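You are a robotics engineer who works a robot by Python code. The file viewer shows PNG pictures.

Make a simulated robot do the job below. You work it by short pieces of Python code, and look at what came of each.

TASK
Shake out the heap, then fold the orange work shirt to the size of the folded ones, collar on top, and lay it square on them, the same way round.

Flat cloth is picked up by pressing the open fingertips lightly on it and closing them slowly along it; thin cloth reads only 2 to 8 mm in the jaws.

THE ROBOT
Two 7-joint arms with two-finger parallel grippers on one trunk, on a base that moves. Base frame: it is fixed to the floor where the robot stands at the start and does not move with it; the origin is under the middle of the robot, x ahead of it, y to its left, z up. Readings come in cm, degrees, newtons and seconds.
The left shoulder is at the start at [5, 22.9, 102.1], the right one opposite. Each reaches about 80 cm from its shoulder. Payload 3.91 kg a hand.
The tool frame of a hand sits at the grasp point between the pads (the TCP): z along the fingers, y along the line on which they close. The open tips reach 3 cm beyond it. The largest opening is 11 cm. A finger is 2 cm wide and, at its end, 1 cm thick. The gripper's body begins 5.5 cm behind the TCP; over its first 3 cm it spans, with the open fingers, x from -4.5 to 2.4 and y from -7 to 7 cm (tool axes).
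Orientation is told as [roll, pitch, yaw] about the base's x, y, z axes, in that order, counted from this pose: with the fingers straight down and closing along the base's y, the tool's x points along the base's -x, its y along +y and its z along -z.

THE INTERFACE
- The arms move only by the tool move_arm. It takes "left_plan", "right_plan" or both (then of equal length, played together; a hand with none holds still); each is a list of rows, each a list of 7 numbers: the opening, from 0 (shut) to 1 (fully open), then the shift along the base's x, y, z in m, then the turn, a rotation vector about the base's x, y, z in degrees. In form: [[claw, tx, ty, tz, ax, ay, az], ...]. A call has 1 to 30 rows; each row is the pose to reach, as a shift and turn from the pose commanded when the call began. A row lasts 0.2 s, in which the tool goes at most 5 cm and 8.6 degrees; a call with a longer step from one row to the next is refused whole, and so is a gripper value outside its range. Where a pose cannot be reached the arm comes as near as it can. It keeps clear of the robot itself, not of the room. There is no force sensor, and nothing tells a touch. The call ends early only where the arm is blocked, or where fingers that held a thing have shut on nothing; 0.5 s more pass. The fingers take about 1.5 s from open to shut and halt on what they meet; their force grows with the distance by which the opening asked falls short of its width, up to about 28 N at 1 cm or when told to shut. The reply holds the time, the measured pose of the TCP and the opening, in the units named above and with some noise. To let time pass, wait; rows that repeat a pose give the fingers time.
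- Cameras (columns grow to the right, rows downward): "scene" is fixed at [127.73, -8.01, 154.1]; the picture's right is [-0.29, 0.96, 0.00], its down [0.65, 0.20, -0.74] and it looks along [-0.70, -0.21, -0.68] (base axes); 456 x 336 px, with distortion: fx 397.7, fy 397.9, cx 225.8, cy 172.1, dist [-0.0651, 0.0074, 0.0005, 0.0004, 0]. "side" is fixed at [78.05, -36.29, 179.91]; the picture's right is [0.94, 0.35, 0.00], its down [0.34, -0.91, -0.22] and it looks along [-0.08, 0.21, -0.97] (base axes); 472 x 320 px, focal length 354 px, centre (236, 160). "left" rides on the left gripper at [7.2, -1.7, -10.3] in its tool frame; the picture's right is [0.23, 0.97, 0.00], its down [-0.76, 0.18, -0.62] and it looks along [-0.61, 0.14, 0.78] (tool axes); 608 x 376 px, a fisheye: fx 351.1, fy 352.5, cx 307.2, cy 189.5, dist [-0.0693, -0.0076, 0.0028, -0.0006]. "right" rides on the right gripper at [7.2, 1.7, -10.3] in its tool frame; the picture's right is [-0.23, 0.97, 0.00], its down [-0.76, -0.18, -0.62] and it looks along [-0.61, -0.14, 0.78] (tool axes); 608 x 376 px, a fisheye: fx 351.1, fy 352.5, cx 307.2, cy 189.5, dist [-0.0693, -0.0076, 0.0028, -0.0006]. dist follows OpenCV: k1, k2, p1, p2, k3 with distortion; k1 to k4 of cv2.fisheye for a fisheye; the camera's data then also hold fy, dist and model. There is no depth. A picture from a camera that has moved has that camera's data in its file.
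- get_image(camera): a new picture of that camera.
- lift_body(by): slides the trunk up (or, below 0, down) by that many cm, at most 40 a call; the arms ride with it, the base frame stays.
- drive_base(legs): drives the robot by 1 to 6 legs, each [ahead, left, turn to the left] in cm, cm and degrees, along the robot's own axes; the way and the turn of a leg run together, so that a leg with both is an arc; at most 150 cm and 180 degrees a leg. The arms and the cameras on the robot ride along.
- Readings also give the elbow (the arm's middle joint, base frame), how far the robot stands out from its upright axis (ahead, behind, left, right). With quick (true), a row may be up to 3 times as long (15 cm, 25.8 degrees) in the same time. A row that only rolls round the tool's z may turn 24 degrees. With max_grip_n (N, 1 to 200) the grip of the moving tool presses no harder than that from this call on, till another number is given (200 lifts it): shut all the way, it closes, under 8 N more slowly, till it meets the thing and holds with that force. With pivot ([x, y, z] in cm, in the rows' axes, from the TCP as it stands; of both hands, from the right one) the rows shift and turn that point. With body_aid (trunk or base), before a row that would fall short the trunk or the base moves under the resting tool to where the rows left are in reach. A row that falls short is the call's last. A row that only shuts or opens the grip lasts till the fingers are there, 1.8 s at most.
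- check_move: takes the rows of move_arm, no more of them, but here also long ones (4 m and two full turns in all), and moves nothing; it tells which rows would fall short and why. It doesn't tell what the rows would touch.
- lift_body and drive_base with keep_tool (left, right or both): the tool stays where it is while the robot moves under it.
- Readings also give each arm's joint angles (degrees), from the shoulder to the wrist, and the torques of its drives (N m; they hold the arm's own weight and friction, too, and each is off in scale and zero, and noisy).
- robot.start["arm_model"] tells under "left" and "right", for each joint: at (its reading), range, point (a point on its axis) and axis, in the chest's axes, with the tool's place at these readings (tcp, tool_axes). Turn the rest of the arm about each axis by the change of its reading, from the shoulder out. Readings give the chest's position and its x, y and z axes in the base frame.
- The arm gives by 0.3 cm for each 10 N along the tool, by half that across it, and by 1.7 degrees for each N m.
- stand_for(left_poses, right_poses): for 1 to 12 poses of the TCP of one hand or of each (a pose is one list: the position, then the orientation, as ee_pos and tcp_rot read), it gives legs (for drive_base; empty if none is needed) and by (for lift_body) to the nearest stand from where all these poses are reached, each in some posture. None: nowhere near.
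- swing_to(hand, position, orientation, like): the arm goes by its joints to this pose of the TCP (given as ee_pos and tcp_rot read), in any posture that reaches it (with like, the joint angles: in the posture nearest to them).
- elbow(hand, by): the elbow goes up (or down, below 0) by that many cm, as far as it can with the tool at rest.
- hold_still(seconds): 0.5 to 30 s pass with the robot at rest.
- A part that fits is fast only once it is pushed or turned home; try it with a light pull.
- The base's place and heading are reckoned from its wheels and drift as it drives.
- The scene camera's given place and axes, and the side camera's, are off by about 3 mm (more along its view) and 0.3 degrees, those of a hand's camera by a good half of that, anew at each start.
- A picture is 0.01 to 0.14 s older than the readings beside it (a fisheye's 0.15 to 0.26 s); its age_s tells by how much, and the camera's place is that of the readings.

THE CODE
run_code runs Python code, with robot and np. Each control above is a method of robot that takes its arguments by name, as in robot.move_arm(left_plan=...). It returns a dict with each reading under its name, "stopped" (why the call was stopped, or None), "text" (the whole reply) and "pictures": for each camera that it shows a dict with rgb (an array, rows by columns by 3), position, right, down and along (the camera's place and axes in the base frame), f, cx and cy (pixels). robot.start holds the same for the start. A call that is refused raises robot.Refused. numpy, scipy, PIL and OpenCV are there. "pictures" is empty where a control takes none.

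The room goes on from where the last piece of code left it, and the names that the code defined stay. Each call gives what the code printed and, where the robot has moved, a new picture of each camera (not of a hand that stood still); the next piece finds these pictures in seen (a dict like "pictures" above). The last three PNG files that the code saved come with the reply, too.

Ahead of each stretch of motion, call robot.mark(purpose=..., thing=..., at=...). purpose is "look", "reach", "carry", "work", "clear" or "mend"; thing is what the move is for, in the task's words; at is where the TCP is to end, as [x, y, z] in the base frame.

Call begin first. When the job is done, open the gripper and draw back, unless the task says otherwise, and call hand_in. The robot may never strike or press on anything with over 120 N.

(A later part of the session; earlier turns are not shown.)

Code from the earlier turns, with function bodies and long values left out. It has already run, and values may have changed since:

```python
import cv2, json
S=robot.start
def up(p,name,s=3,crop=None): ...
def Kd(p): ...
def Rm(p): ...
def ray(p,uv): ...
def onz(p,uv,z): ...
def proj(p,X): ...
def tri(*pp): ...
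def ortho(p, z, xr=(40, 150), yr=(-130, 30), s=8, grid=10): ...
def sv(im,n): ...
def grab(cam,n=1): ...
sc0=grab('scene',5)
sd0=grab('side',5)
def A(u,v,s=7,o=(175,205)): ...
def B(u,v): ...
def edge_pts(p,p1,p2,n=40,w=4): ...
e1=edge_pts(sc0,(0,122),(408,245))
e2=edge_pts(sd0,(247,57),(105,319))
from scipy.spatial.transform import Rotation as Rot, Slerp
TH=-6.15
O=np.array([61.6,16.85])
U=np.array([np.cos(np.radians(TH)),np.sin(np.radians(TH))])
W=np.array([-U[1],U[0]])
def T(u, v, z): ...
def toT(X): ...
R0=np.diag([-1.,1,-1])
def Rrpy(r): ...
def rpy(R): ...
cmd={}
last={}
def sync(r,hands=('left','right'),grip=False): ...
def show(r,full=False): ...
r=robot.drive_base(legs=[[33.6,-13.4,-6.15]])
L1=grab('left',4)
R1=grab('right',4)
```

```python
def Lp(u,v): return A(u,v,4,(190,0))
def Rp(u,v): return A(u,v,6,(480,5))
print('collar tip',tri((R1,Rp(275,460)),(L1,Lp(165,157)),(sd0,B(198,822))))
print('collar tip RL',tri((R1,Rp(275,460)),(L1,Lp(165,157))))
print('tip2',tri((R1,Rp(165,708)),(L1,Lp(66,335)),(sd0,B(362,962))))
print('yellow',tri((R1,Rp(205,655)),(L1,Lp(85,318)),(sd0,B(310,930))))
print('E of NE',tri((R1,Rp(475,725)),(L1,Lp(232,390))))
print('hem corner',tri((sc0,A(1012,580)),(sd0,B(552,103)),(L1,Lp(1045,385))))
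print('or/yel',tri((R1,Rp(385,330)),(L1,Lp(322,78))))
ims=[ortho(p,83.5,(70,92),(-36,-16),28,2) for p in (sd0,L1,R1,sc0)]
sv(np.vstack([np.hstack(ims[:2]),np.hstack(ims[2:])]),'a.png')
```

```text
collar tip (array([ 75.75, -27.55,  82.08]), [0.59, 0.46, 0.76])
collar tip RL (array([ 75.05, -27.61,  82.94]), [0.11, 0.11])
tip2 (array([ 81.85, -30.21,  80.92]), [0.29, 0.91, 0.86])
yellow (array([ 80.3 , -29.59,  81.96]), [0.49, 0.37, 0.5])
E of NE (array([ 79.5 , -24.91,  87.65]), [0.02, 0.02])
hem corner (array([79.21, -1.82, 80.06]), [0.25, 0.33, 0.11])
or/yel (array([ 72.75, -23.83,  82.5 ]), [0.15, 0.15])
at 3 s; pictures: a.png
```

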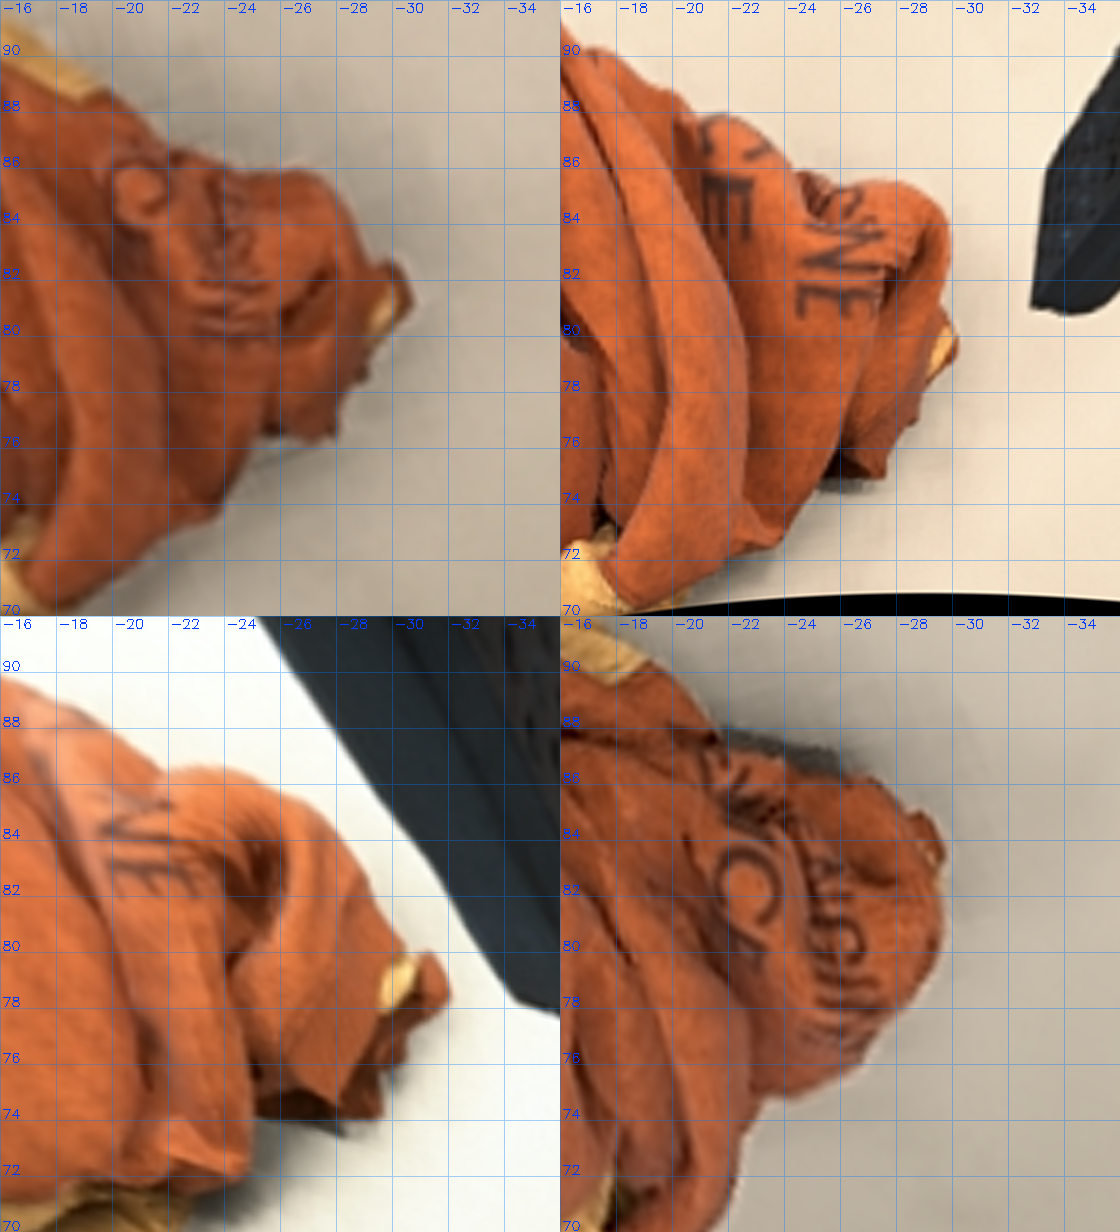

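```python
from scipy.interpolate import PchipInterpolator
def RT(roll=0,pitch=0,yaw=0,spin=0):
    # orientation in the table frame; spin: about the tool's own z
    return Rrpy([roll,pitch,yaw+TH])@Rot.from_euler('z',spin,degrees=True).as_matrix()
def _path(h,wps):
    P=[cmd[h][0]];R=[cmd[h][1]];G=[cmd[h][2]]
    for p,r,g in wps:
        P.append(P[-1] if p is None else np.array(p,float));R.append(R[-1] if r is None else r);G.append(G[-1] if g is None else g)
    return np.array(P),R,np.array(G)
def plan(left=None,right=None,v=4.5,w=7.5,n=None,ease=True,smooth=True):
    # waypoints (pos,R,grip); both hands need equally many. Returns absolute poses per row
    hs={h:_path(h,x) for h,x in(('left',left),('right',right)) if x}
    m=len(next(iter(hs.values()))[0]); seg=np.zeros(m-1)
    for P,R,G in hs.values():
        assert len(P)==m
        for i in range(m-1):
            seg[i]=max(seg[i],np.linalg.norm(P[i+1]-P[i])/v,np.degrees(Rot.from_matrix(R[i+1]@R[i].T).magnitude())/w,abs(G[i+1]-G[i])/.14,1e-3)
    t=np.r_[0,np.cumsum(seg)]
    N=n or int(np.ceil(t[-1]+(1 if ease else 0)))
    while True:
        wt=np.ones(N)
        if ease and N>2: wt[0]=.6;wt[-1]=.45
        s=np.minimum(np.cumsum(wt)/wt.sum()*t[-1],t[-1]); out={};ok=True
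        for h,(P,R,G) in hs.items():
            pp=PchipInterpolator(t,P)(s) if smooth and m>2 else np.c_[[np.interp(s,t,P[:,k]) for k in range(3)]].T
            rr=Slerp(t,Rot.from_matrix(R))(s).as_matrix(); gg=np.interp(s,t,G)
            out[h]=[(pp[i],rr[i],float(gg[i])) for i in range(N)]
            if np.linalg.norm(np.diff(np.vstack([P[:1],pp]),axis=0),axis=1).max()>max(v*1.08,4.9) or (v<=4.9 and np.linalg.norm(np.diff(np.vstack([P[:1],pp]),axis=0),axis=1).max()>4.95): ok=False
        if ok: return out
        N+=1
def rows(h,seq):
    p0,r0,_=cmd[h]
    return [[float(np.clip(g,0,1)),*((p-p0)/100).tolist(),*np.degrees(Rot.from_matrix(r@r0.T).as_rotvec()).tolist()] for p,r,g in seq]
def check(pl):
    N=len(next(iter(pl.values()))); idx=np.unique(np.linspace(0,N-1,min(N,30)).round().astype(int))
    r=robot.check_move(**{h+'_plan':rows(h,[s[i] for i in idx]) for h,s in pl.items()}); print(N,'rows:',r['text'][:900]); return r
def play(pl,quiet=False,**kw):
    N=len(next(iter(pl.values()))); k=int(np.ceil(N/30)); cuts=np.linspace(0,N,k+1).round().astype(int)
    for a,b in zip(cuts[:-1],cuts[1:]):
        r=robot.move_arm(**{h+'_plan':rows(h,s[a:b]) for h,s in pl.items()},**kw)
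        for h,s in pl.items(): cmd[h]=list(s[b-1])
        err=max(np.linalg.norm(cmd[h][0]-r[h+'_ee_pos']) for h in pl)
        if r['stopped'] or err>1.5:
            print('!! off by',round(err,2)); show(r,True); print(r['text'][700:]); sync(r,list(pl)); r['bad']=True; return r
    last.update(r)
    if not quiet: show(r)
    return r
def go(left=None,right=None,quiet=False,kw={},**k): return play(plan(left,right,**k),quiet,**kw)
pl=plan(left=[(T(14,10,110),RT(),1)],right=[([75.6,-28.2,95],RT(),.55)])
check(pl)
robot.mark(purpose='reach',thing='collar of the orange work shirt in the heap',at=[76.3,-27.5,84.5])
r=play(pl)
```

```text
8 rows: right hand would fall short: row 7, 8 (row 7: joint 1, 2 at its end (1 is at the shoulder); short by 1.9 cm and 0.0 degrees; the last pose is in reach with the trunk moved by -10.0 cm; with body_aid the robot looks for a place from which the rows are in reach)
!! off by 3.85
t 4.7 stopped None base [32.44, -15.03, -6.3] chest [32.25, -15.04, 102.15]
  left [74.46, 3.78, 109.82] T [ 14.2  11.6 109.8] [-0.3, -0.1, -6.4] w 11.0 q [137.8, 46.9, -104.2, 95.8, -55.3, 107.5, -129.6] elb [57.6, 26.59, 118.61]
  right [73.93, -31.26, 96.64] T [17.4 46.5 96.6] [0.1, -0.1, -6.3] w 6.4 q [-66.6, 146.7, 85.0, 100.5, -69.4, 94.1, -113.0] elb [57.6, -56.42, 112.7]
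time: 4.7
left_ee_pos: [74.46, 3.78, 109.82]
left_tcp_rot: [-0.3, -0.1, -6.4]
left_gripper_width: 11.0
left_joint angles: [137.8, 46.9, -104.2, 95.8, -55.3, 107.5, -129.6]
left_joint torques: [10.48, -2.48, 5.53, -2.3, -0.14, 0.19, -0.05]
left_elbow: [57.6, 26.59, 118.61]
right_ee_pos: [73.93, -31.26, 96.64]
right_tcp_rot: [0.1, -0.1, -6.3]
right_gripper_width: 6.4
right_joint angles: [-66.6, 146.7, 85.0, 100.5, -69.4, 94.1, -113.0]
right_joint torques: [12.75, 0.57, 5.99, -2.61, -0.01, 0.07, -0.1]
right_elbow: [57.6, -56.42, 112.7]
right hand out of reach, approached as far as the arm can: row 7 (row 7: joint 1, 2 at its end (1 is at the shoulder); short by 1.9 cm and 0.0 degrees)
left join
ts allow a turn about the tool's z of: [40.0, -320.0]
right joints allow a turn about the tool's z of: [280.0, -60.0]
trunk travel left (down, up): [-24.1, 26.2]
robot x, y, heading: [32.44, -15.03, -6.3]
stands out: [48.0, 30.0, 51.0, 45.0]
chest position: [32.25, -15.04, 102.15]
chest axes: [[0.9938, -0.1114, -0.0001], [0.1114, 0.9938, 0.0002], [0.0001, -0.0002, 1.0]]
at 5 s; pictures: scene, right, left, side
```

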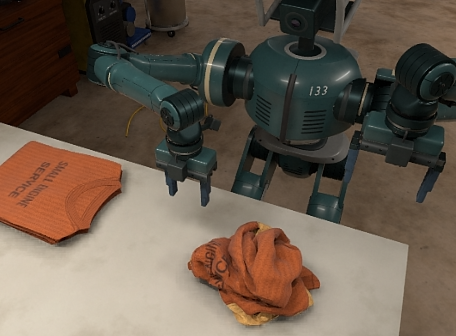

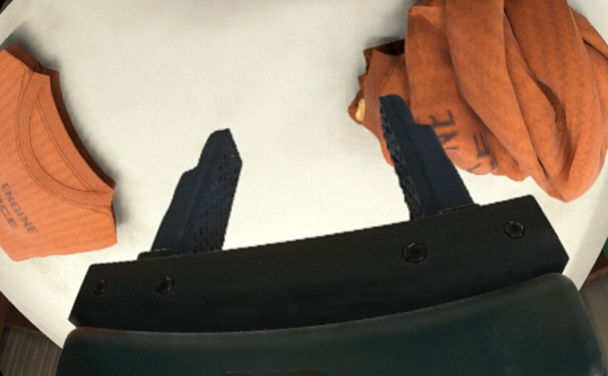

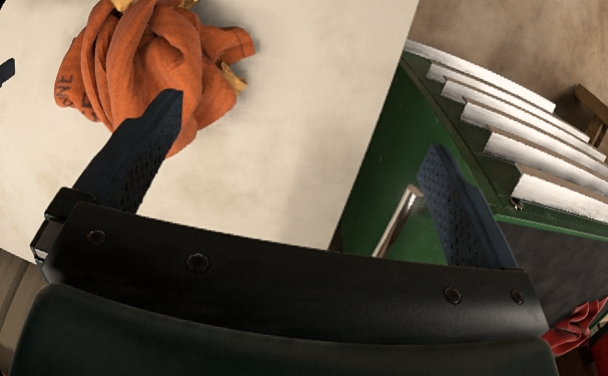

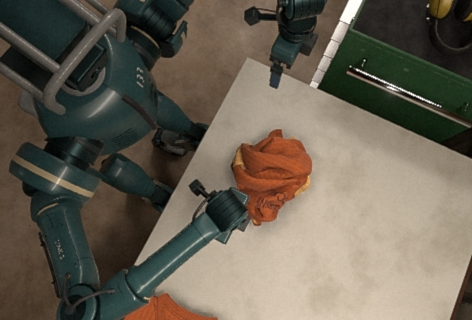

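```python
from scipy.optimize import least_squares
AM=S['arm_model']
def fk(h,q,all=False):
    m=AM[h];R=np.eye(3);t=np.zeros(3);pts=[]
    for i in range(7):
        a=np.array(m['axis'][i]);a=a/np.linalg.norm(a);p=np.array(m['point'][i])
        pts.append(R@p+t)
        Ri=cv2.Rodrigues(a*np.radians(q[i]-m['at'][i]))[0]
        t=t+R@(p-Ri@p);R=R@Ri
    P=R@np.array(m['tcp'])+t;Rt=R@np.array(m['tool_axes']).T
    return (P,Rt,np.array(pts)) if all else (P,Rt)
def chest(r=None):
    r=r or last; hd=r['robot x, y, heading'][2]
    return np.array(r['chest position'],float),Rot.from_euler('z',hd,degrees=True).as_matrix()
def ik(h,P,R,q0,ch=None,reg=.01):
    c,C=ch or chest(); p=C.T@(np.array(P)-c); r=C.T@R; rg=np.array(AM[h]['range'])
    q0=np.clip(q0,rg[:,0]+1.1,rg[:,1]-1.1)
    def f(q):
        a,b=fk(h,q); return np.r_[a-p,cv2.Rodrigues(b@r.T)[0].ravel()*30,(q-q0)*reg*.1]
    s=least_squares(f,q0,bounds=(rg[:,0]+1,rg[:,1]-1),max_nfev=60); e=np.linalg.norm(s.fun[:6])
    return s.x,e,C@fk(h,s.x,True)[2][3]+c
def iks(h,P,R,ch=None,n=25,pr=True):
    rg=np.array(AM[h]['range']);rs=np.random.RandomState(0);out=[]
    for _ in range(n):
        q,e,el=ik(h,P,R,rs.uniform(rg[:,0],rg[:,1]),ch)
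        if e<.3: out.append((min(np.minimum(q-rg[:,0],rg[:,1]-q)),q,el))
    out.sort(key=lambda x:-x[0])
    if pr:
        for m,q,el in out[:8]: print(round(m),q.round(),el.round())
    return out
c,C=chest();p,Rr=fk('right',last['right_joint angles']);print(C@p+c,rpy(C@Rr))
print('grasp');iks('right',[76.3,-27.5,84.5],RT(),n=40)
print('above');iks('right',[76.3,-27.5,97],RT(),n=40)
up(seen['right'],'a.png',4,(320,0,608,220))
```

```text
[ 73.95994432 -31.13671812  96.64410803] [ 0.13800832 -0.0950603  -6.18810273]
grasp
34 [ 110.   24. -113.   98.  -74.   74. -112.] [ 61. -52. 111.]
34 [ 102.   26. -103.   98.  -80.   81. -110.] [ 61. -53. 108.]
26 [ 116.   21. -121.   98.  -67.   68. -114.] [ 61. -51. 114.]
26 [ 94.  27. -93.  98.  94. -89.  71.] [ 62. -54. 104.]
26 [ 94.  27. -93.  98.  93. -89.  71.] [ 62. -54. 104.]
23 [  91.   27.  -88.   98.  -89.   92. -109.] [ 62. -54. 103.]
14 [  80.   26.  -76.   98.  -97.  101. -110.] [ 62. -53.  98.]
13 [ 126.   14. -134.   98.  -54.   57. -121.] [ 59. -47. 119.]
above
33 [ 126.   22. -113.   92.  -57.   82. -119.] [ 58. -51. 119.]
32 [ 128.   21. -115.   92.  125.  -81.   60.] [ 57. -51. 120.]
27 [ 131.   20. -120.   92.  -51.   78. -122.] [ 57. -50. 121.]
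18 [ 110.   25.  -91.   92.  -72.   97. -112.] [ 60. -53. 112.]
13 [ 104.   25.  -83.   92.  103. -102.   69.] [ 61. -53. 109.]
12 [ 103.   25.  -82.   92.  -77.  103. -111.] [ 61. -53. 109.]
10 [ 143.   11. -137.   92.  146.  -68.   46.] [ 54. -45. 126.]
9 [ 143.   11. -138.   92.  146.  -68.   46.] [ 54. -45. 126.]
at 5 s; pictures: a.png
```

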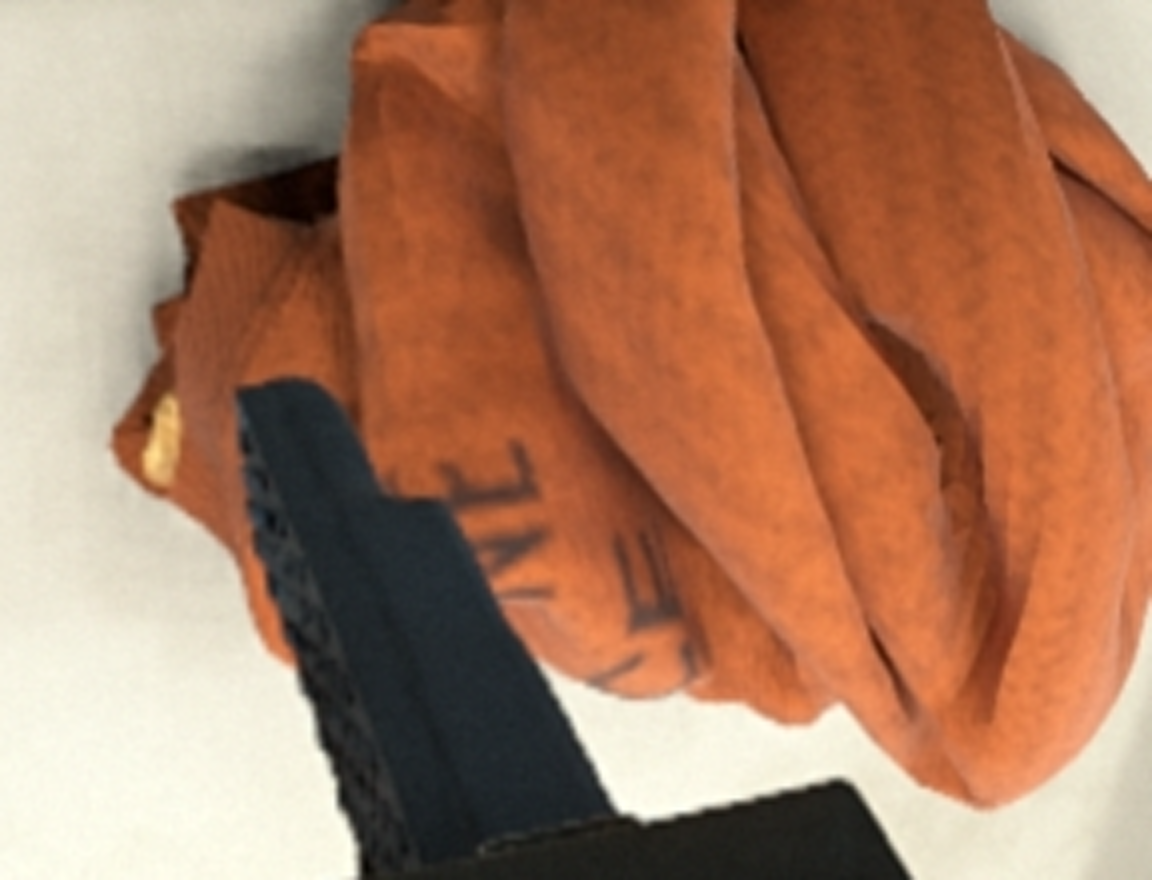

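```python
R2=grab('right',4)
def Rq(u,v): return A(u,v,4,(320,0))
print('tip',tri((R2,Rq(213,202)),(R1,Rp(275,460)),(L1,Lp(165,157))))
print('lower corner',tri((R2,Rq(175,202)),(R1,Rp(215,450))))
print('band base',tri((R2,Rq(312,228)),(R1,Rp(335,485))))
print('shoulder corner',tri((R2,Rq(360,32)),(R1,Rp(385,330)),(L1,Lp(322,78))))
q0=np.array(last['right_joint angles']);c,C=chest()
for tgt in ([76.3,-27.5,97],):
    q1,e,el=ik('right',tgt,RT(),[126,22,-113,92,-57,82,-119])
    for s in np.linspace(0,1,11):
        p,Rr,pts=fk('right',q0+(q1-q0)*s,True);print((C@p+c).round(1),rpy(C@Rr).round(),(C@pts[3]+c).round())
```

```text
tip (array([ 74.97, -27.22,  82.84]), [0.71, 0.28, 0.47])
lower corner (array([ 75.97, -27.12,  79.35]), [0.34, 0.34])
band base (array([ 76.53, -24.73,  81.28]), [0.26, 0.26])
shoulder corner (array([ 72.58, -23.54,  82.6 ]), [0.64, 0.27, 0.44])
[ 74.  -31.1  96.6] [ 0. -0. -6.] [ 58. -56. 113.]
[ 74.8 -44.2 100.7] [ -3.  -7. -25.] [ 50. -61. 117.]
[ 71.7 -55.6 103.1] [  3.  -8. -42.] [ 41. -65. 117.]
[ 67.7 -62.8 101.5] [ 12.  -3. -55.] [ 35. -68. 113.]
[ 66.3 -64.5  97. ] [ 22.   8. -59.] [ 33. -69. 106.]
[ 68.5 -60.8  92.8] [ 31.  17. -53.] [ 35. -69. 100.]
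[ 72.6 -52.7  91.2] [ 38.  22. -40.] [ 41. -68.  96.]
[ 75.6 -42.7  92.4] [ 40.  22. -26.] [ 48. -66.  97.]
[ 76.3 -33.5  94.3] [ 34.  17. -14.] [ 55. -62. 102.]
[ 75.8 -27.9  95.5] [19. 10. -7.] [ 58. -57. 110.]
[ 76.3 -27.5  97. ] [ 0. -0. -6.] [ 58. -51. 119.]
at 5 s; pictures: none, as the robot has not moved
```

```python
robot.mark(purpose='reach',thing='collar of the orange work shirt in the heap',at=[76.2,-27.6,84.3])
try:
    r=robot.swing_to(hand='right',position=[75.8,-28.0,97],orientation=[0,0,TH],like=[126,22,-113,92,-57,82,-119]); show(r,True); sync(r,['right'])
except robot.Refused as e: print('refused',e)
```

```text
refused it found no way there; nothing moved
at 5 s; pictures: scene, side
```

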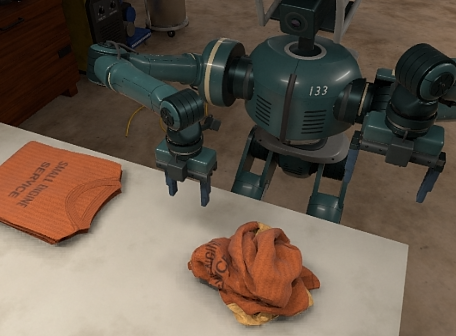

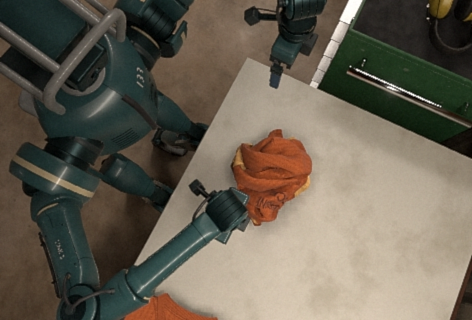

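```python
def seg_eval(h,qa,qb,n=13):
    c,C=chest();ps=np.array([C@fk(h,qa+(qb-qa)*s)[0]+c for s in np.linspace(0,1,n)])
    d=ps[-1]-ps[0];t=np.clip((ps-ps[0])@d/(d@d),0,1);dev=np.linalg.norm(ps-ps[0]-t[:,None]*d,axis=1).max()
    return dev,ps[:,2].min(),np.linalg.norm(np.diff(ps,axis=0),axis=1).sum()
q1,_,_=ik('right',[75.8,-28,97],RT(),[120,22,-106,92,-62,86,-116])
res=[]
for x in(54,58,62,66):
  for y in(-42,-48,-54,-60):
    for z in(99,103):
      for yaw in(0,-25):
        qm,e,el=ik('right',[x,y,z],RT(yaw=yaw),(q0+q1)/2,reg=.02)
        if e<.3:
            a=seg_eval('right',q0,qm);b=seg_eval('right',qm,q1);res.append((a[2]+b[2],x,y,z,yaw,qm.round(),np.round(a,1),np.round(b,1)))
res.sort(key=lambda x:x[0])
for x in res[:12]:print(x)
```

```text
(np.float64(62.55448787482297), 54, -42, 103, 0, array([   7.,  128.,   31.,  133.,  -38.,   87., -130.]), array([ 3.5, 96.6, 25. ]), array([ 9. , 96.9, 37.6]))
(np.float64(62.75186009968617), 54, -42, 103, -25, array([   9.,  131.,   27.,  133.,  -37.,   85., -107.]), array([ 3.3, 96.6, 24.8]), array([ 9.2, 96.9, 37.9]))
(np.float64(63.268610365100876), 54, -48, 99, -25, array([  16.,  115.,   14.,  136.,  -52.,   92., -109.]), array([ 6. , 96.6, 30. ]), array([ 4.7, 96.3, 33.3]))
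(np.float64(63.3111371414262), 54, -48, 99, 0, array([  14.,  113.,   16.,  136.,  -53.,   94., -133.]), array([ 6.2, 96.6, 30.1]), array([ 4.5, 96.4, 33.2]))
(np.float64(63.388433498841394), 58, -48, 103, 0, array([   4.,  123.,   24.,  124.,  -47.,   92., -139.]), array([ 3.7, 96.6, 25.7]), array([ 7.7, 96.5, 37.7]))
(np.float64(63.55547560394208), 58, -48, 103, -25, array([   6.,  125.,   21.,  124.,  -46.,   90., -116.]), array([ 3.6, 96.6, 25.5]), array([ 7.8, 96.5, 38. ]))
(np.float64(65.29062480060466), 54, -48, 103, 0, array([  14.,  117.,   21.,  130.,  -46.,   97., -136.]), array([ 5.3, 96.6, 29.7]), array([ 6.1, 96.8, 35.6]))
(np.float64(65.36824388786017), 54, -48, 103, -25, array([  16.,  120.,   18.,  130.,  -45.,   95., -113.]), array([ 5.2, 96.6, 29.6]), array([ 6.3, 96.8, 35.8]))
(np.float64(67.60777519751205), 58, -54, 99, 0, array([  11.,  110.,   12.,  124.,  -61.,   97., -144.]), array([ 5.9, 96.6, 31.8]), array([ 5.5, 94. , 35.8]))
(np.float64(69.73899560728194), 58, -54, 103, 0, array([  10.,  115.,   16.,  119.,  -55.,  100., -147.]), array([ 5. , 96.6, 31.2]), array([ 7. , 95.5, 38.6]))
(np.float64(69.85420465254607), 58, -54, 103, -25, array([  12.,  117.,   14.,  119.,  -54.,   98., -123.]), array([ 5. , 96.6, 31.1]), array([ 7.2, 95.5, 38.8]))
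(np.float64(70.30917997748634), 62, -54, 103, 0, array([  -1.,  121.,   21.,  113.,  -54.,   94., -150.]), array([ 3.5, 96.6, 27.9]), array([ 8.6, 94. , 42.4]))
at 5 s; pictures: none, as the robot has not moved
```

```python
qm,e,el=ik('right',[56,-47,101],RT(yaw=-10),(q0+q1)/2,reg=.02);print(qm.round(),seg_eval('right',q0,qm),seg_eval('right',qm,q1))
robot.mark(purpose='reach',thing='collar of the orange work shirt in the heap',at=[75.8,-28,97])
try:
    r=robot.swing_to(hand='right',position=[56,-47,101],orientation=[0,0,TH-10],like=qm.tolist()); show(r); sync(r,['right'])
    r=robot.swing_to(hand='right',position=[75.8,-28.0,97],orientation=[0,0,TH],like=q1.tolist()); show(r); sync(r,['right'])
except robot.Refused as e: print('refused',e)
```

```text
[   8.  121.   21.  131.  -48.   90. -126.] (np.float64(4.4349064528642534), np.float64(96.64410802750146), np.float64(26.55388449642145)) (np.float64(6.467951377050448), np.float64(96.46110253338159), np.float64(34.954599854655214))
t 7.7 stopped None base [32.45, -15.03, -6.3] chest [32.25, -15.02, 102.16]
  left [74.42, 3.82, 109.79] T [ 14.1  11.6 109.8] [-0.2, -0.1, -6.3] w 11.0 q [137.8, 46.9, -104.2, 96.0, -55.3, 107.6, -129.4] elb [57.6, 26.59, 118.61]
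  right [56.1, -47.02, 100.97] T [  1.4  64.1 101. ] [0.0, 0.0, -16.2] w 6.4 q [6.6, 120.2, 22.4, 130.5, -48.5, 90.2, -125.1] elb [31.71, -64.6, 118.49]
t 12.2 stopped None base [32.45, -15.03, -6.3] chest [32.25, -15.03, 102.12]
  left [74.43, 3.8, 109.8] T [ 14.2  11.6 109.8] [-0.2, -0.1, -6.3] w 11.0 q [138.3, 46.8, -104.8, 95.9, -55.1, 107.3, -129.7] elb [57.51, 26.6, 118.69]
  right [75.85, -28.01, 97.04] T [19.  43.1 97. ] [0.2, 0.2, -5.9] w 6.4 q [121.9, 24.8, -106.8, 93.4, -61.2, 86.4, -117.1] elb [58.11, -52.3, 116.9]
at 12 s; pictures: scene, right, side
```

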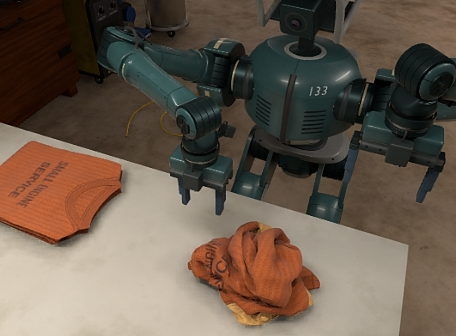

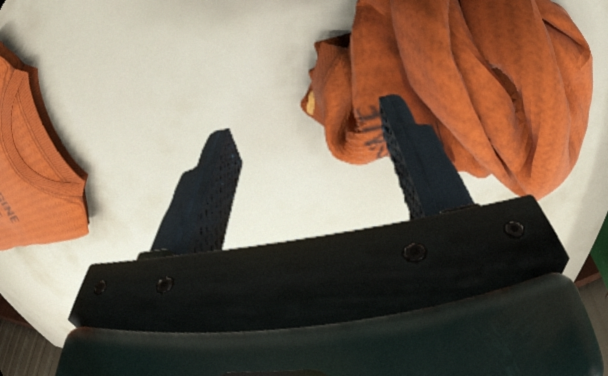

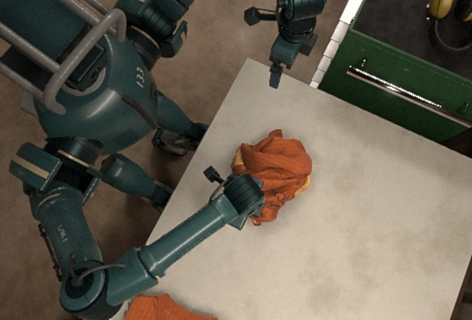

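```python
R3=grab('right',2)
def ok(pl):
    r=check(pl); return 'short' not in r['text']
robot.mark(purpose='reach',thing='collar of the orange work shirt in the heap',at=[76.7,-27.4,84.0])
pl=plan(right=[([76.7,-27.4,84.0],RT(),.47)],v=4)
if ok(pl):
    play(pl)
    r=go(right=[(None,None,0)],n=6)
    up(grab('right'),'a.png',2)
    robot.mark(purpose='carry',thing='orange work shirt, lifted out of the heap',at=[77,-26,100])
    pl=plan(right=[([77,-26,100],RT(),0)],v=4)
    if ok(pl): play(pl)
```

```text
5 rows: every row is in reach
t 13.5 stopped None base [32.45, -15.03, -6.3] chest [32.24, -15.04, 102.03]
  left [74.42, 3.8, 109.8] T [ 14.1  11.6 109.8] [-0.2, -0.1, -6.3] w 11.0 q [138.4, 46.7, -104.8, 95.8, -55.0, 107.4, -129.7] elb [57.5, 26.61, 118.6]
  right [76.7, -27.39, 83.99] T [19.8 42.4 84. ] [0.1, -0.3, -6.4] w 5.3 q [110.5, 22.8, -114.5, 97.2, -72.7, 72.2, -112.3] elb [61.09, -51.72, 111.5]
t 20.8 stopped None base [32.45, -15.03, -6.3] chest [32.24, -15.04, 102.02]
  left [74.43, 3.8, 109.79] T [ 14.2  11.6 109.8] [-0.2, -0.1, -6.3] w 11.0 q [138.4, 46.7, -104.8, 95.8, -55.0, 107.4, -129.7] elb [57.5, 26.61, 118.6]
  right [76.71, -27.35, 84.01] T [19.8 42.3 84. ] [-0.1, -0.1, -6.4] w 0.2 q [110.4, 22.6, -114.4, 97.0, -72.6, 72.5, -112.4] elb [61.11, -51.6, 111.51]
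6 rows: every row is in reach
t 22.3 stopped None base [32.45, -15.03, -6.3] chest [32.27, -15.05, 102.18]
  left [74.43, 3.8, 109.78] T [ 14.2  11.6 109.8] [-0.2, -0.1, -6.3] w 11.0 q [138.3, 46.9, -104.8, 96.0, -55.1, 107.2, -129.6] elb [57.49, 26.6, 118.69]
  right [76.96, -26.04, 100.03] T [ 19.9  41.  100. ] [-0.3, -0.2, -6.3] w 0.2 q [122.8, 20.1, -104.2, 86.7, -59.7, 90.3, -117.3] elb [58.8, -49.89, 117.9]
at 22 s; pictures: scene, right, side, a.png
```

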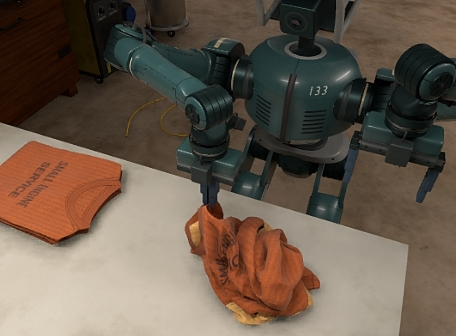

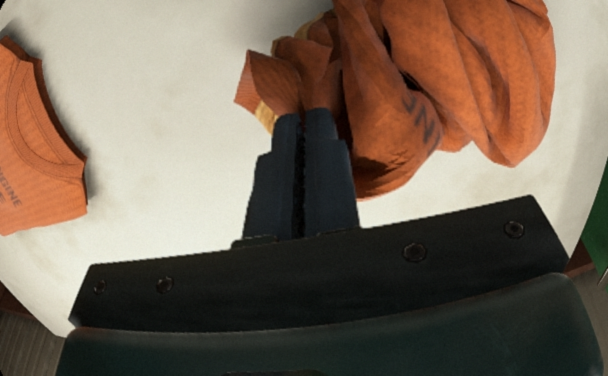

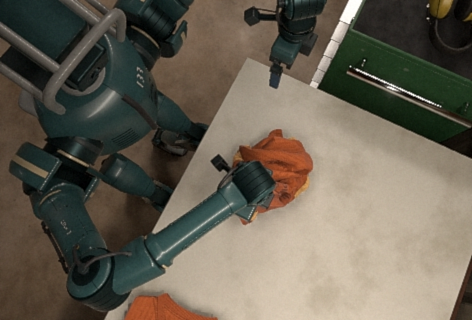

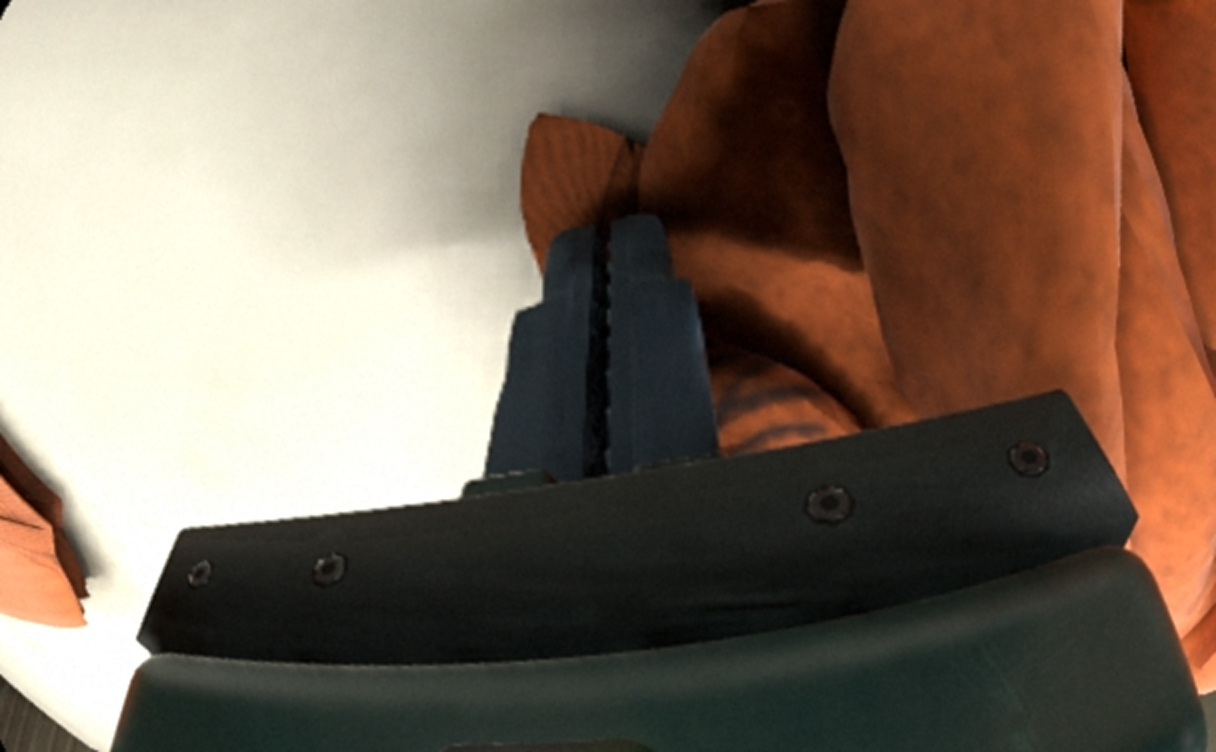

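```python
robot.mark(purpose='carry',thing='orange work shirt, lifted out of the heap',at=T(22,40,160).tolist())
r=robot.lift_body(by=26); show(r); sync(r)
pl=plan(right=[(T(22,40,160),RT(pitch=-75,yaw=15),0)],v=4.5)
if ok(pl): play(pl)
```

```text
t 26.4 stopped None base [32.45, -15.03, -6.3] chest [32.29, -15.05, 128.09]
  left [74.49, 3.76, 135.72] T [ 14.2  11.6 135.7] [-0.2, -0.1, -6.3] w 11.0 q [137.9, 46.8, -104.4, 95.9, -55.3, 107.4, -129.5] elb [57.62, 26.6, 144.58]
  right [76.99, -25.98, 125.83] T [ 19.9  40.9 125.8] [-0.3, -0.2, -6.3] w 0.2 q [123.2, 19.9, -104.9, 86.7, -59.2, 89.9, -117.5] elb [58.78, -49.9, 144.0]
12 rows: every row is in reach
t 29.5 stopped None base [32.45, -15.03, -6.3] chest [32.28, -15.05, 128.1]
  left [74.45, 3.73, 135.82] T [ 14.2  11.7 135.8] [-0.2, -0.1, -6.3] w 11.0 q [138.0, 46.7, -104.4, 95.8, -55.2, 107.5, -129.5] elb [57.6, 26.49, 144.61]
  right [79.18, -25.34, 160.18] T [ 22.   40.1 160.2] [0.2, -75.1, 8.7] w 0.2 q [149.1, 26.9, -94.6, 88.4, -96.5, 65.2, -122.8] elb [48.01, -52.2, 152.49]
at 30 s; pictures: scene, right, left, side
```

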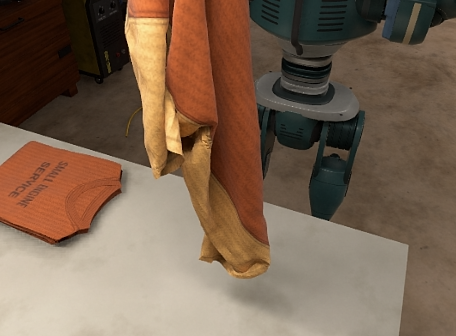

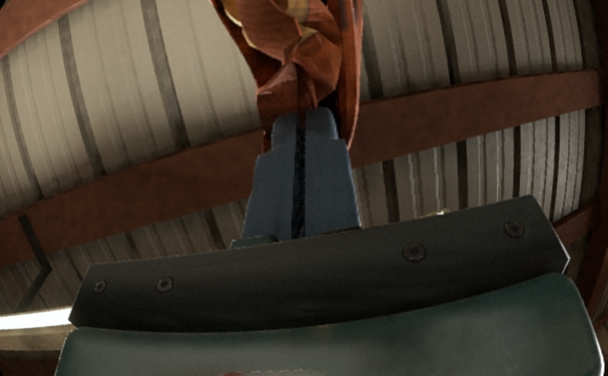

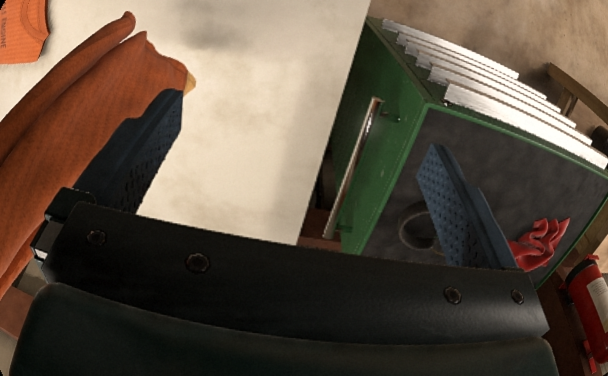

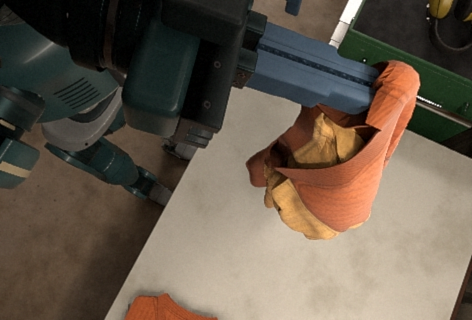

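```python
sc=grab('scene',4);sd=grab('side',4);L=grab('left',3)
up(sc,'a.png',4,(105,0,305,300));up(sd,'b.png',5,(220,40,440,255));up(L,'c.png',4,(0,0,230,290))
```

```text
at 33 s; pictures: a.png, b.png, c.png
```

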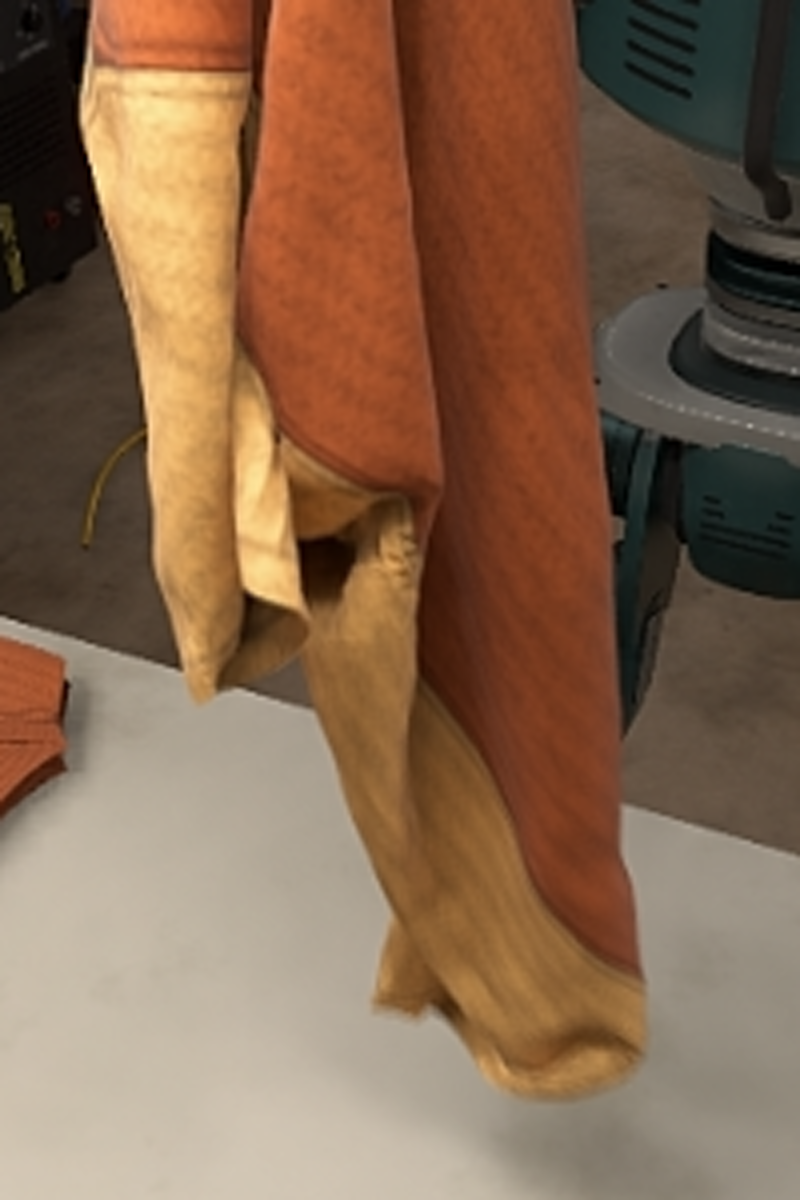

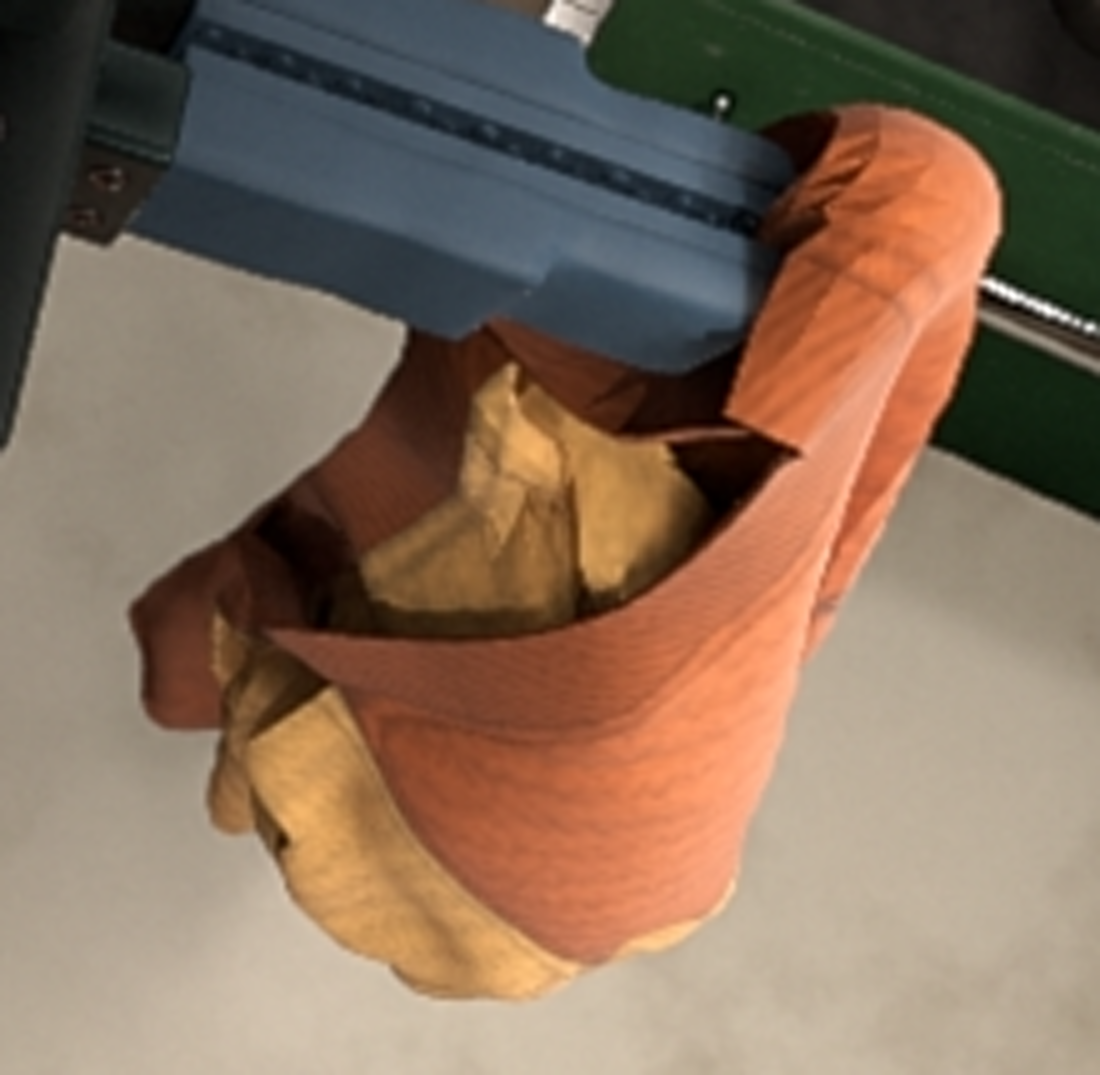

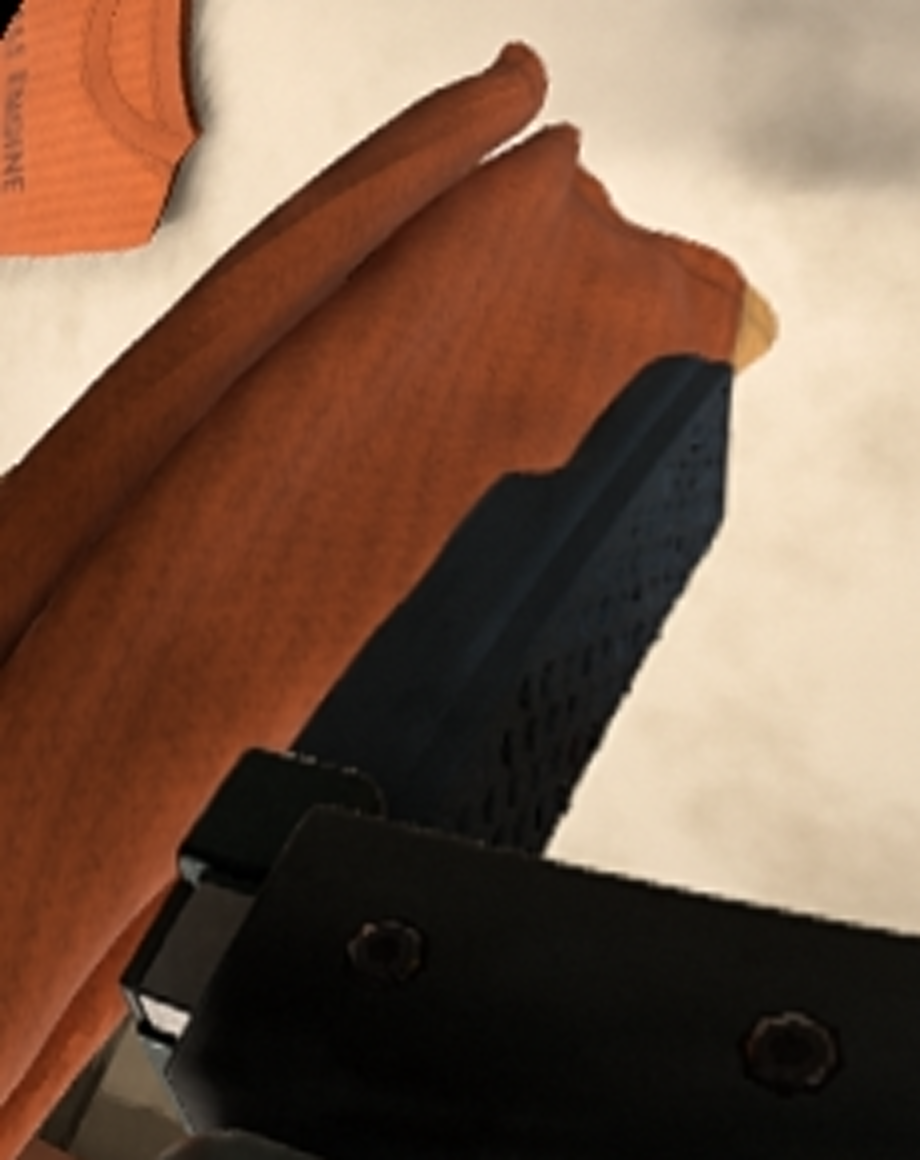

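```python
print('cabinet corner',tri((sd0,(1050/3,88/3)),(L,(428,101))))
pl=plan(left=[(T(17,15,131),RT(pitch=-72,yaw=-70),.7)])
robot.mark(purpose='reach',thing='shoulder of the orange work shirt',at=T(22,36,143).tolist())
if ok(pl): play(pl); up(grab('left',3),'a.png',2)
```

```text
cabinet corner (array([86.93, 25.21, 95.83]), [0.56, 0.56])
14 rows: left hand would fall short: row 11, 12, 13, 14 (row 11: joint 7 at its end (1 is at the shoulder); short by 0.4 cm and 5.0 degrees; another posture of the arm reaches the last pose; with body_aid the robot looks for a place from which the rows are in reach)
at 33 s; pictures: scene, side
```

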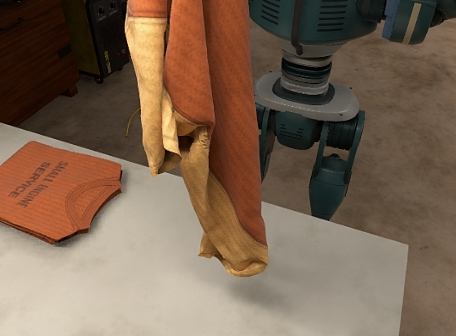

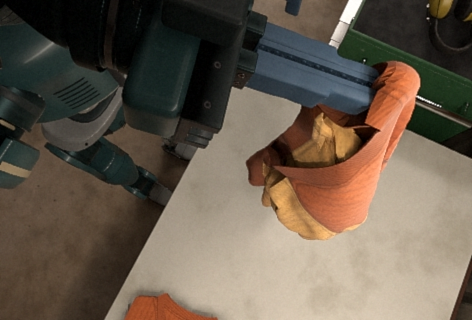

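```python
pl=plan(left=[(T(16,14,144),RT(pitch=-40,yaw=-35,spin=-95),.85),(T(19,18,153),RT(pitch=-90,yaw=-75,spin=180),.7)])
robot.mark(purpose='reach',thing='shoulder of the orange work shirt',at=T(22,36,143).tolist())
if ok(pl): play(pl); L=grab('left',3); up(L,'a.png',2)
```

```text
23 rows: every row is in reach
t 38.6 stopped None base [32.45, -15.03, -6.3] chest [32.27, -15.05, 128.16]
  left [78.43, -3.0, 153.15] T [ 18.9  17.9 153.2] [123.5, 89.6, -137.8] w 7.7 q [129.5, 62.5, -95.0, 94.2, -8.6, 46.2, -49.1] elb [55.2, 32.2, 138.29]
  right [79.21, -25.33, 160.11] T [ 22.   40.1 160.1] [0.2, -75.0, 8.6] w 0.2 q [149.1, 26.9, -94.6, 88.6, -96.6, 65.2, -122.6] elb [48.0, -52.21, 152.59]
at 39 s; pictures: scene, left, side, a.png
```

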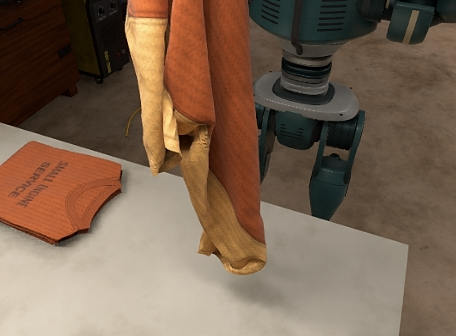

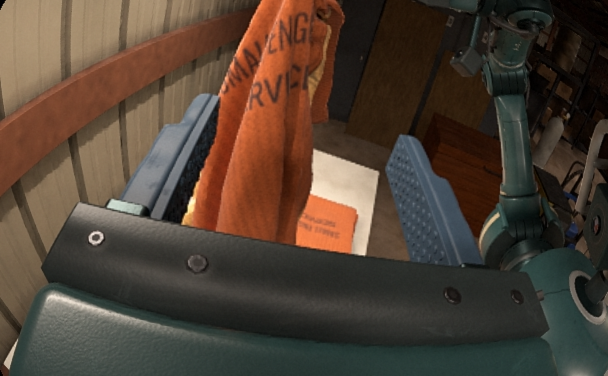

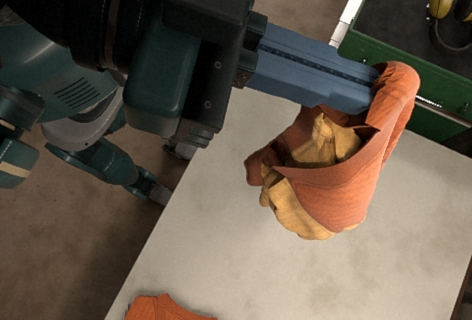

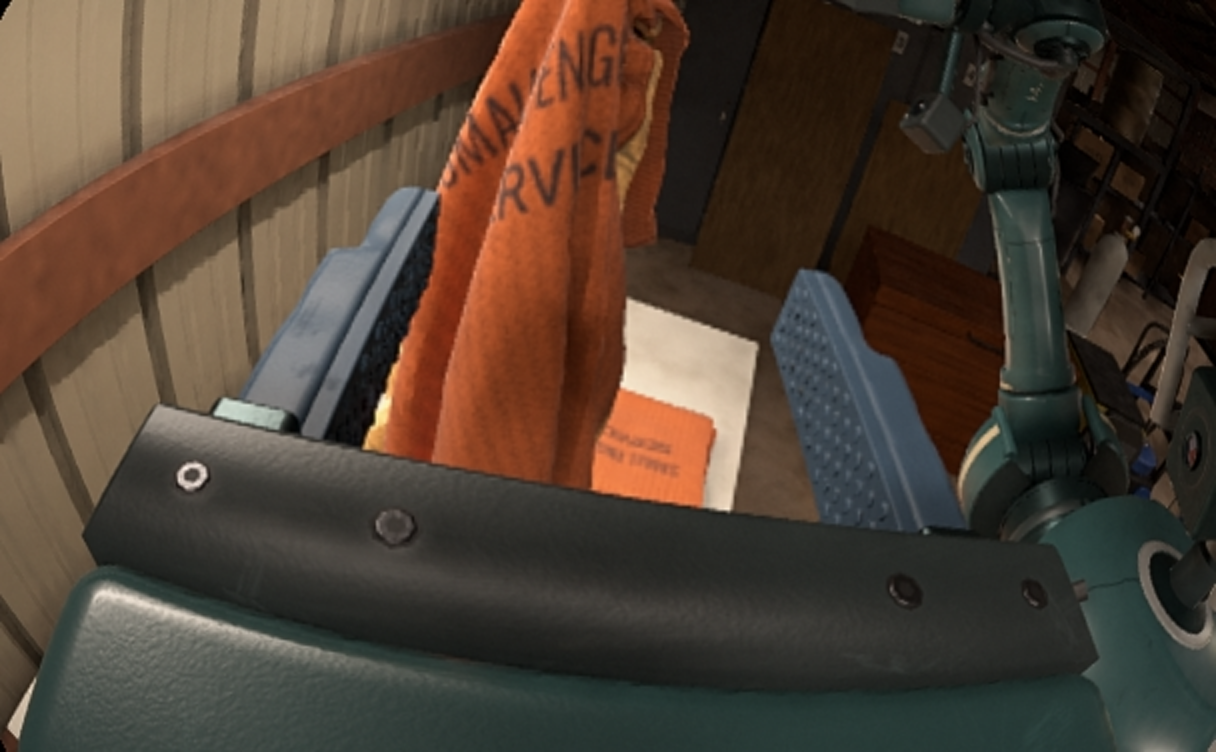

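```python
L=grab('left',5);sd=grab('side',4);Rr=grab('right',4);sc=grab('scene',4)
def gam(p,g=.7):
    return (255*(p['rgb']/255.)**g).astype(np.uint8)
up(gam(L),'a.png',7,(215,0,365,150));up(gam(Rr,.55),'b.png',6,(200,0,380,160))
for n,uv in(('seam L',(128,17)),('seam R',(167,18)),('sleeve tip',(155,176)),('bend',(215,122)),('hem a',(265,245)),('hem b',(200,252))):
    v=ray(sc,uv)[0];o=sc['position'];print(n,[(o+v*(x-o[0])/v[0]).round(0).tolist() for x in(76,82,88)])
```

```text
seam L [[76.0, -39.0, 132.0], [82.0, -35.0, 134.0], [88.0, -32.0, 137.0]]
seam R [[76.0, -32.0, 132.0], [82.0, -30.0, 135.0], [88.0, -27.0, 137.0]]
sleeve tip [[76.0, -38.0, 99.0], [82.0, -35.0, 106.0], [88.0, -31.0, 112.0]]
bend [[76.0, -25.0, 115.0], [82.0, -23.0, 120.0], [88.0, -21.0, 124.0]]
hem a [[76.0, -15.0, 86.0], [82.0, -14.0, 94.0], [88.0, -13.0, 102.0]]
hem b [[76.0, -30.0, 77.0], [82.0, -27.0, 86.0], [88.0, -25.0, 95.0]]
at 39 s; pictures: a.png, b.png
```

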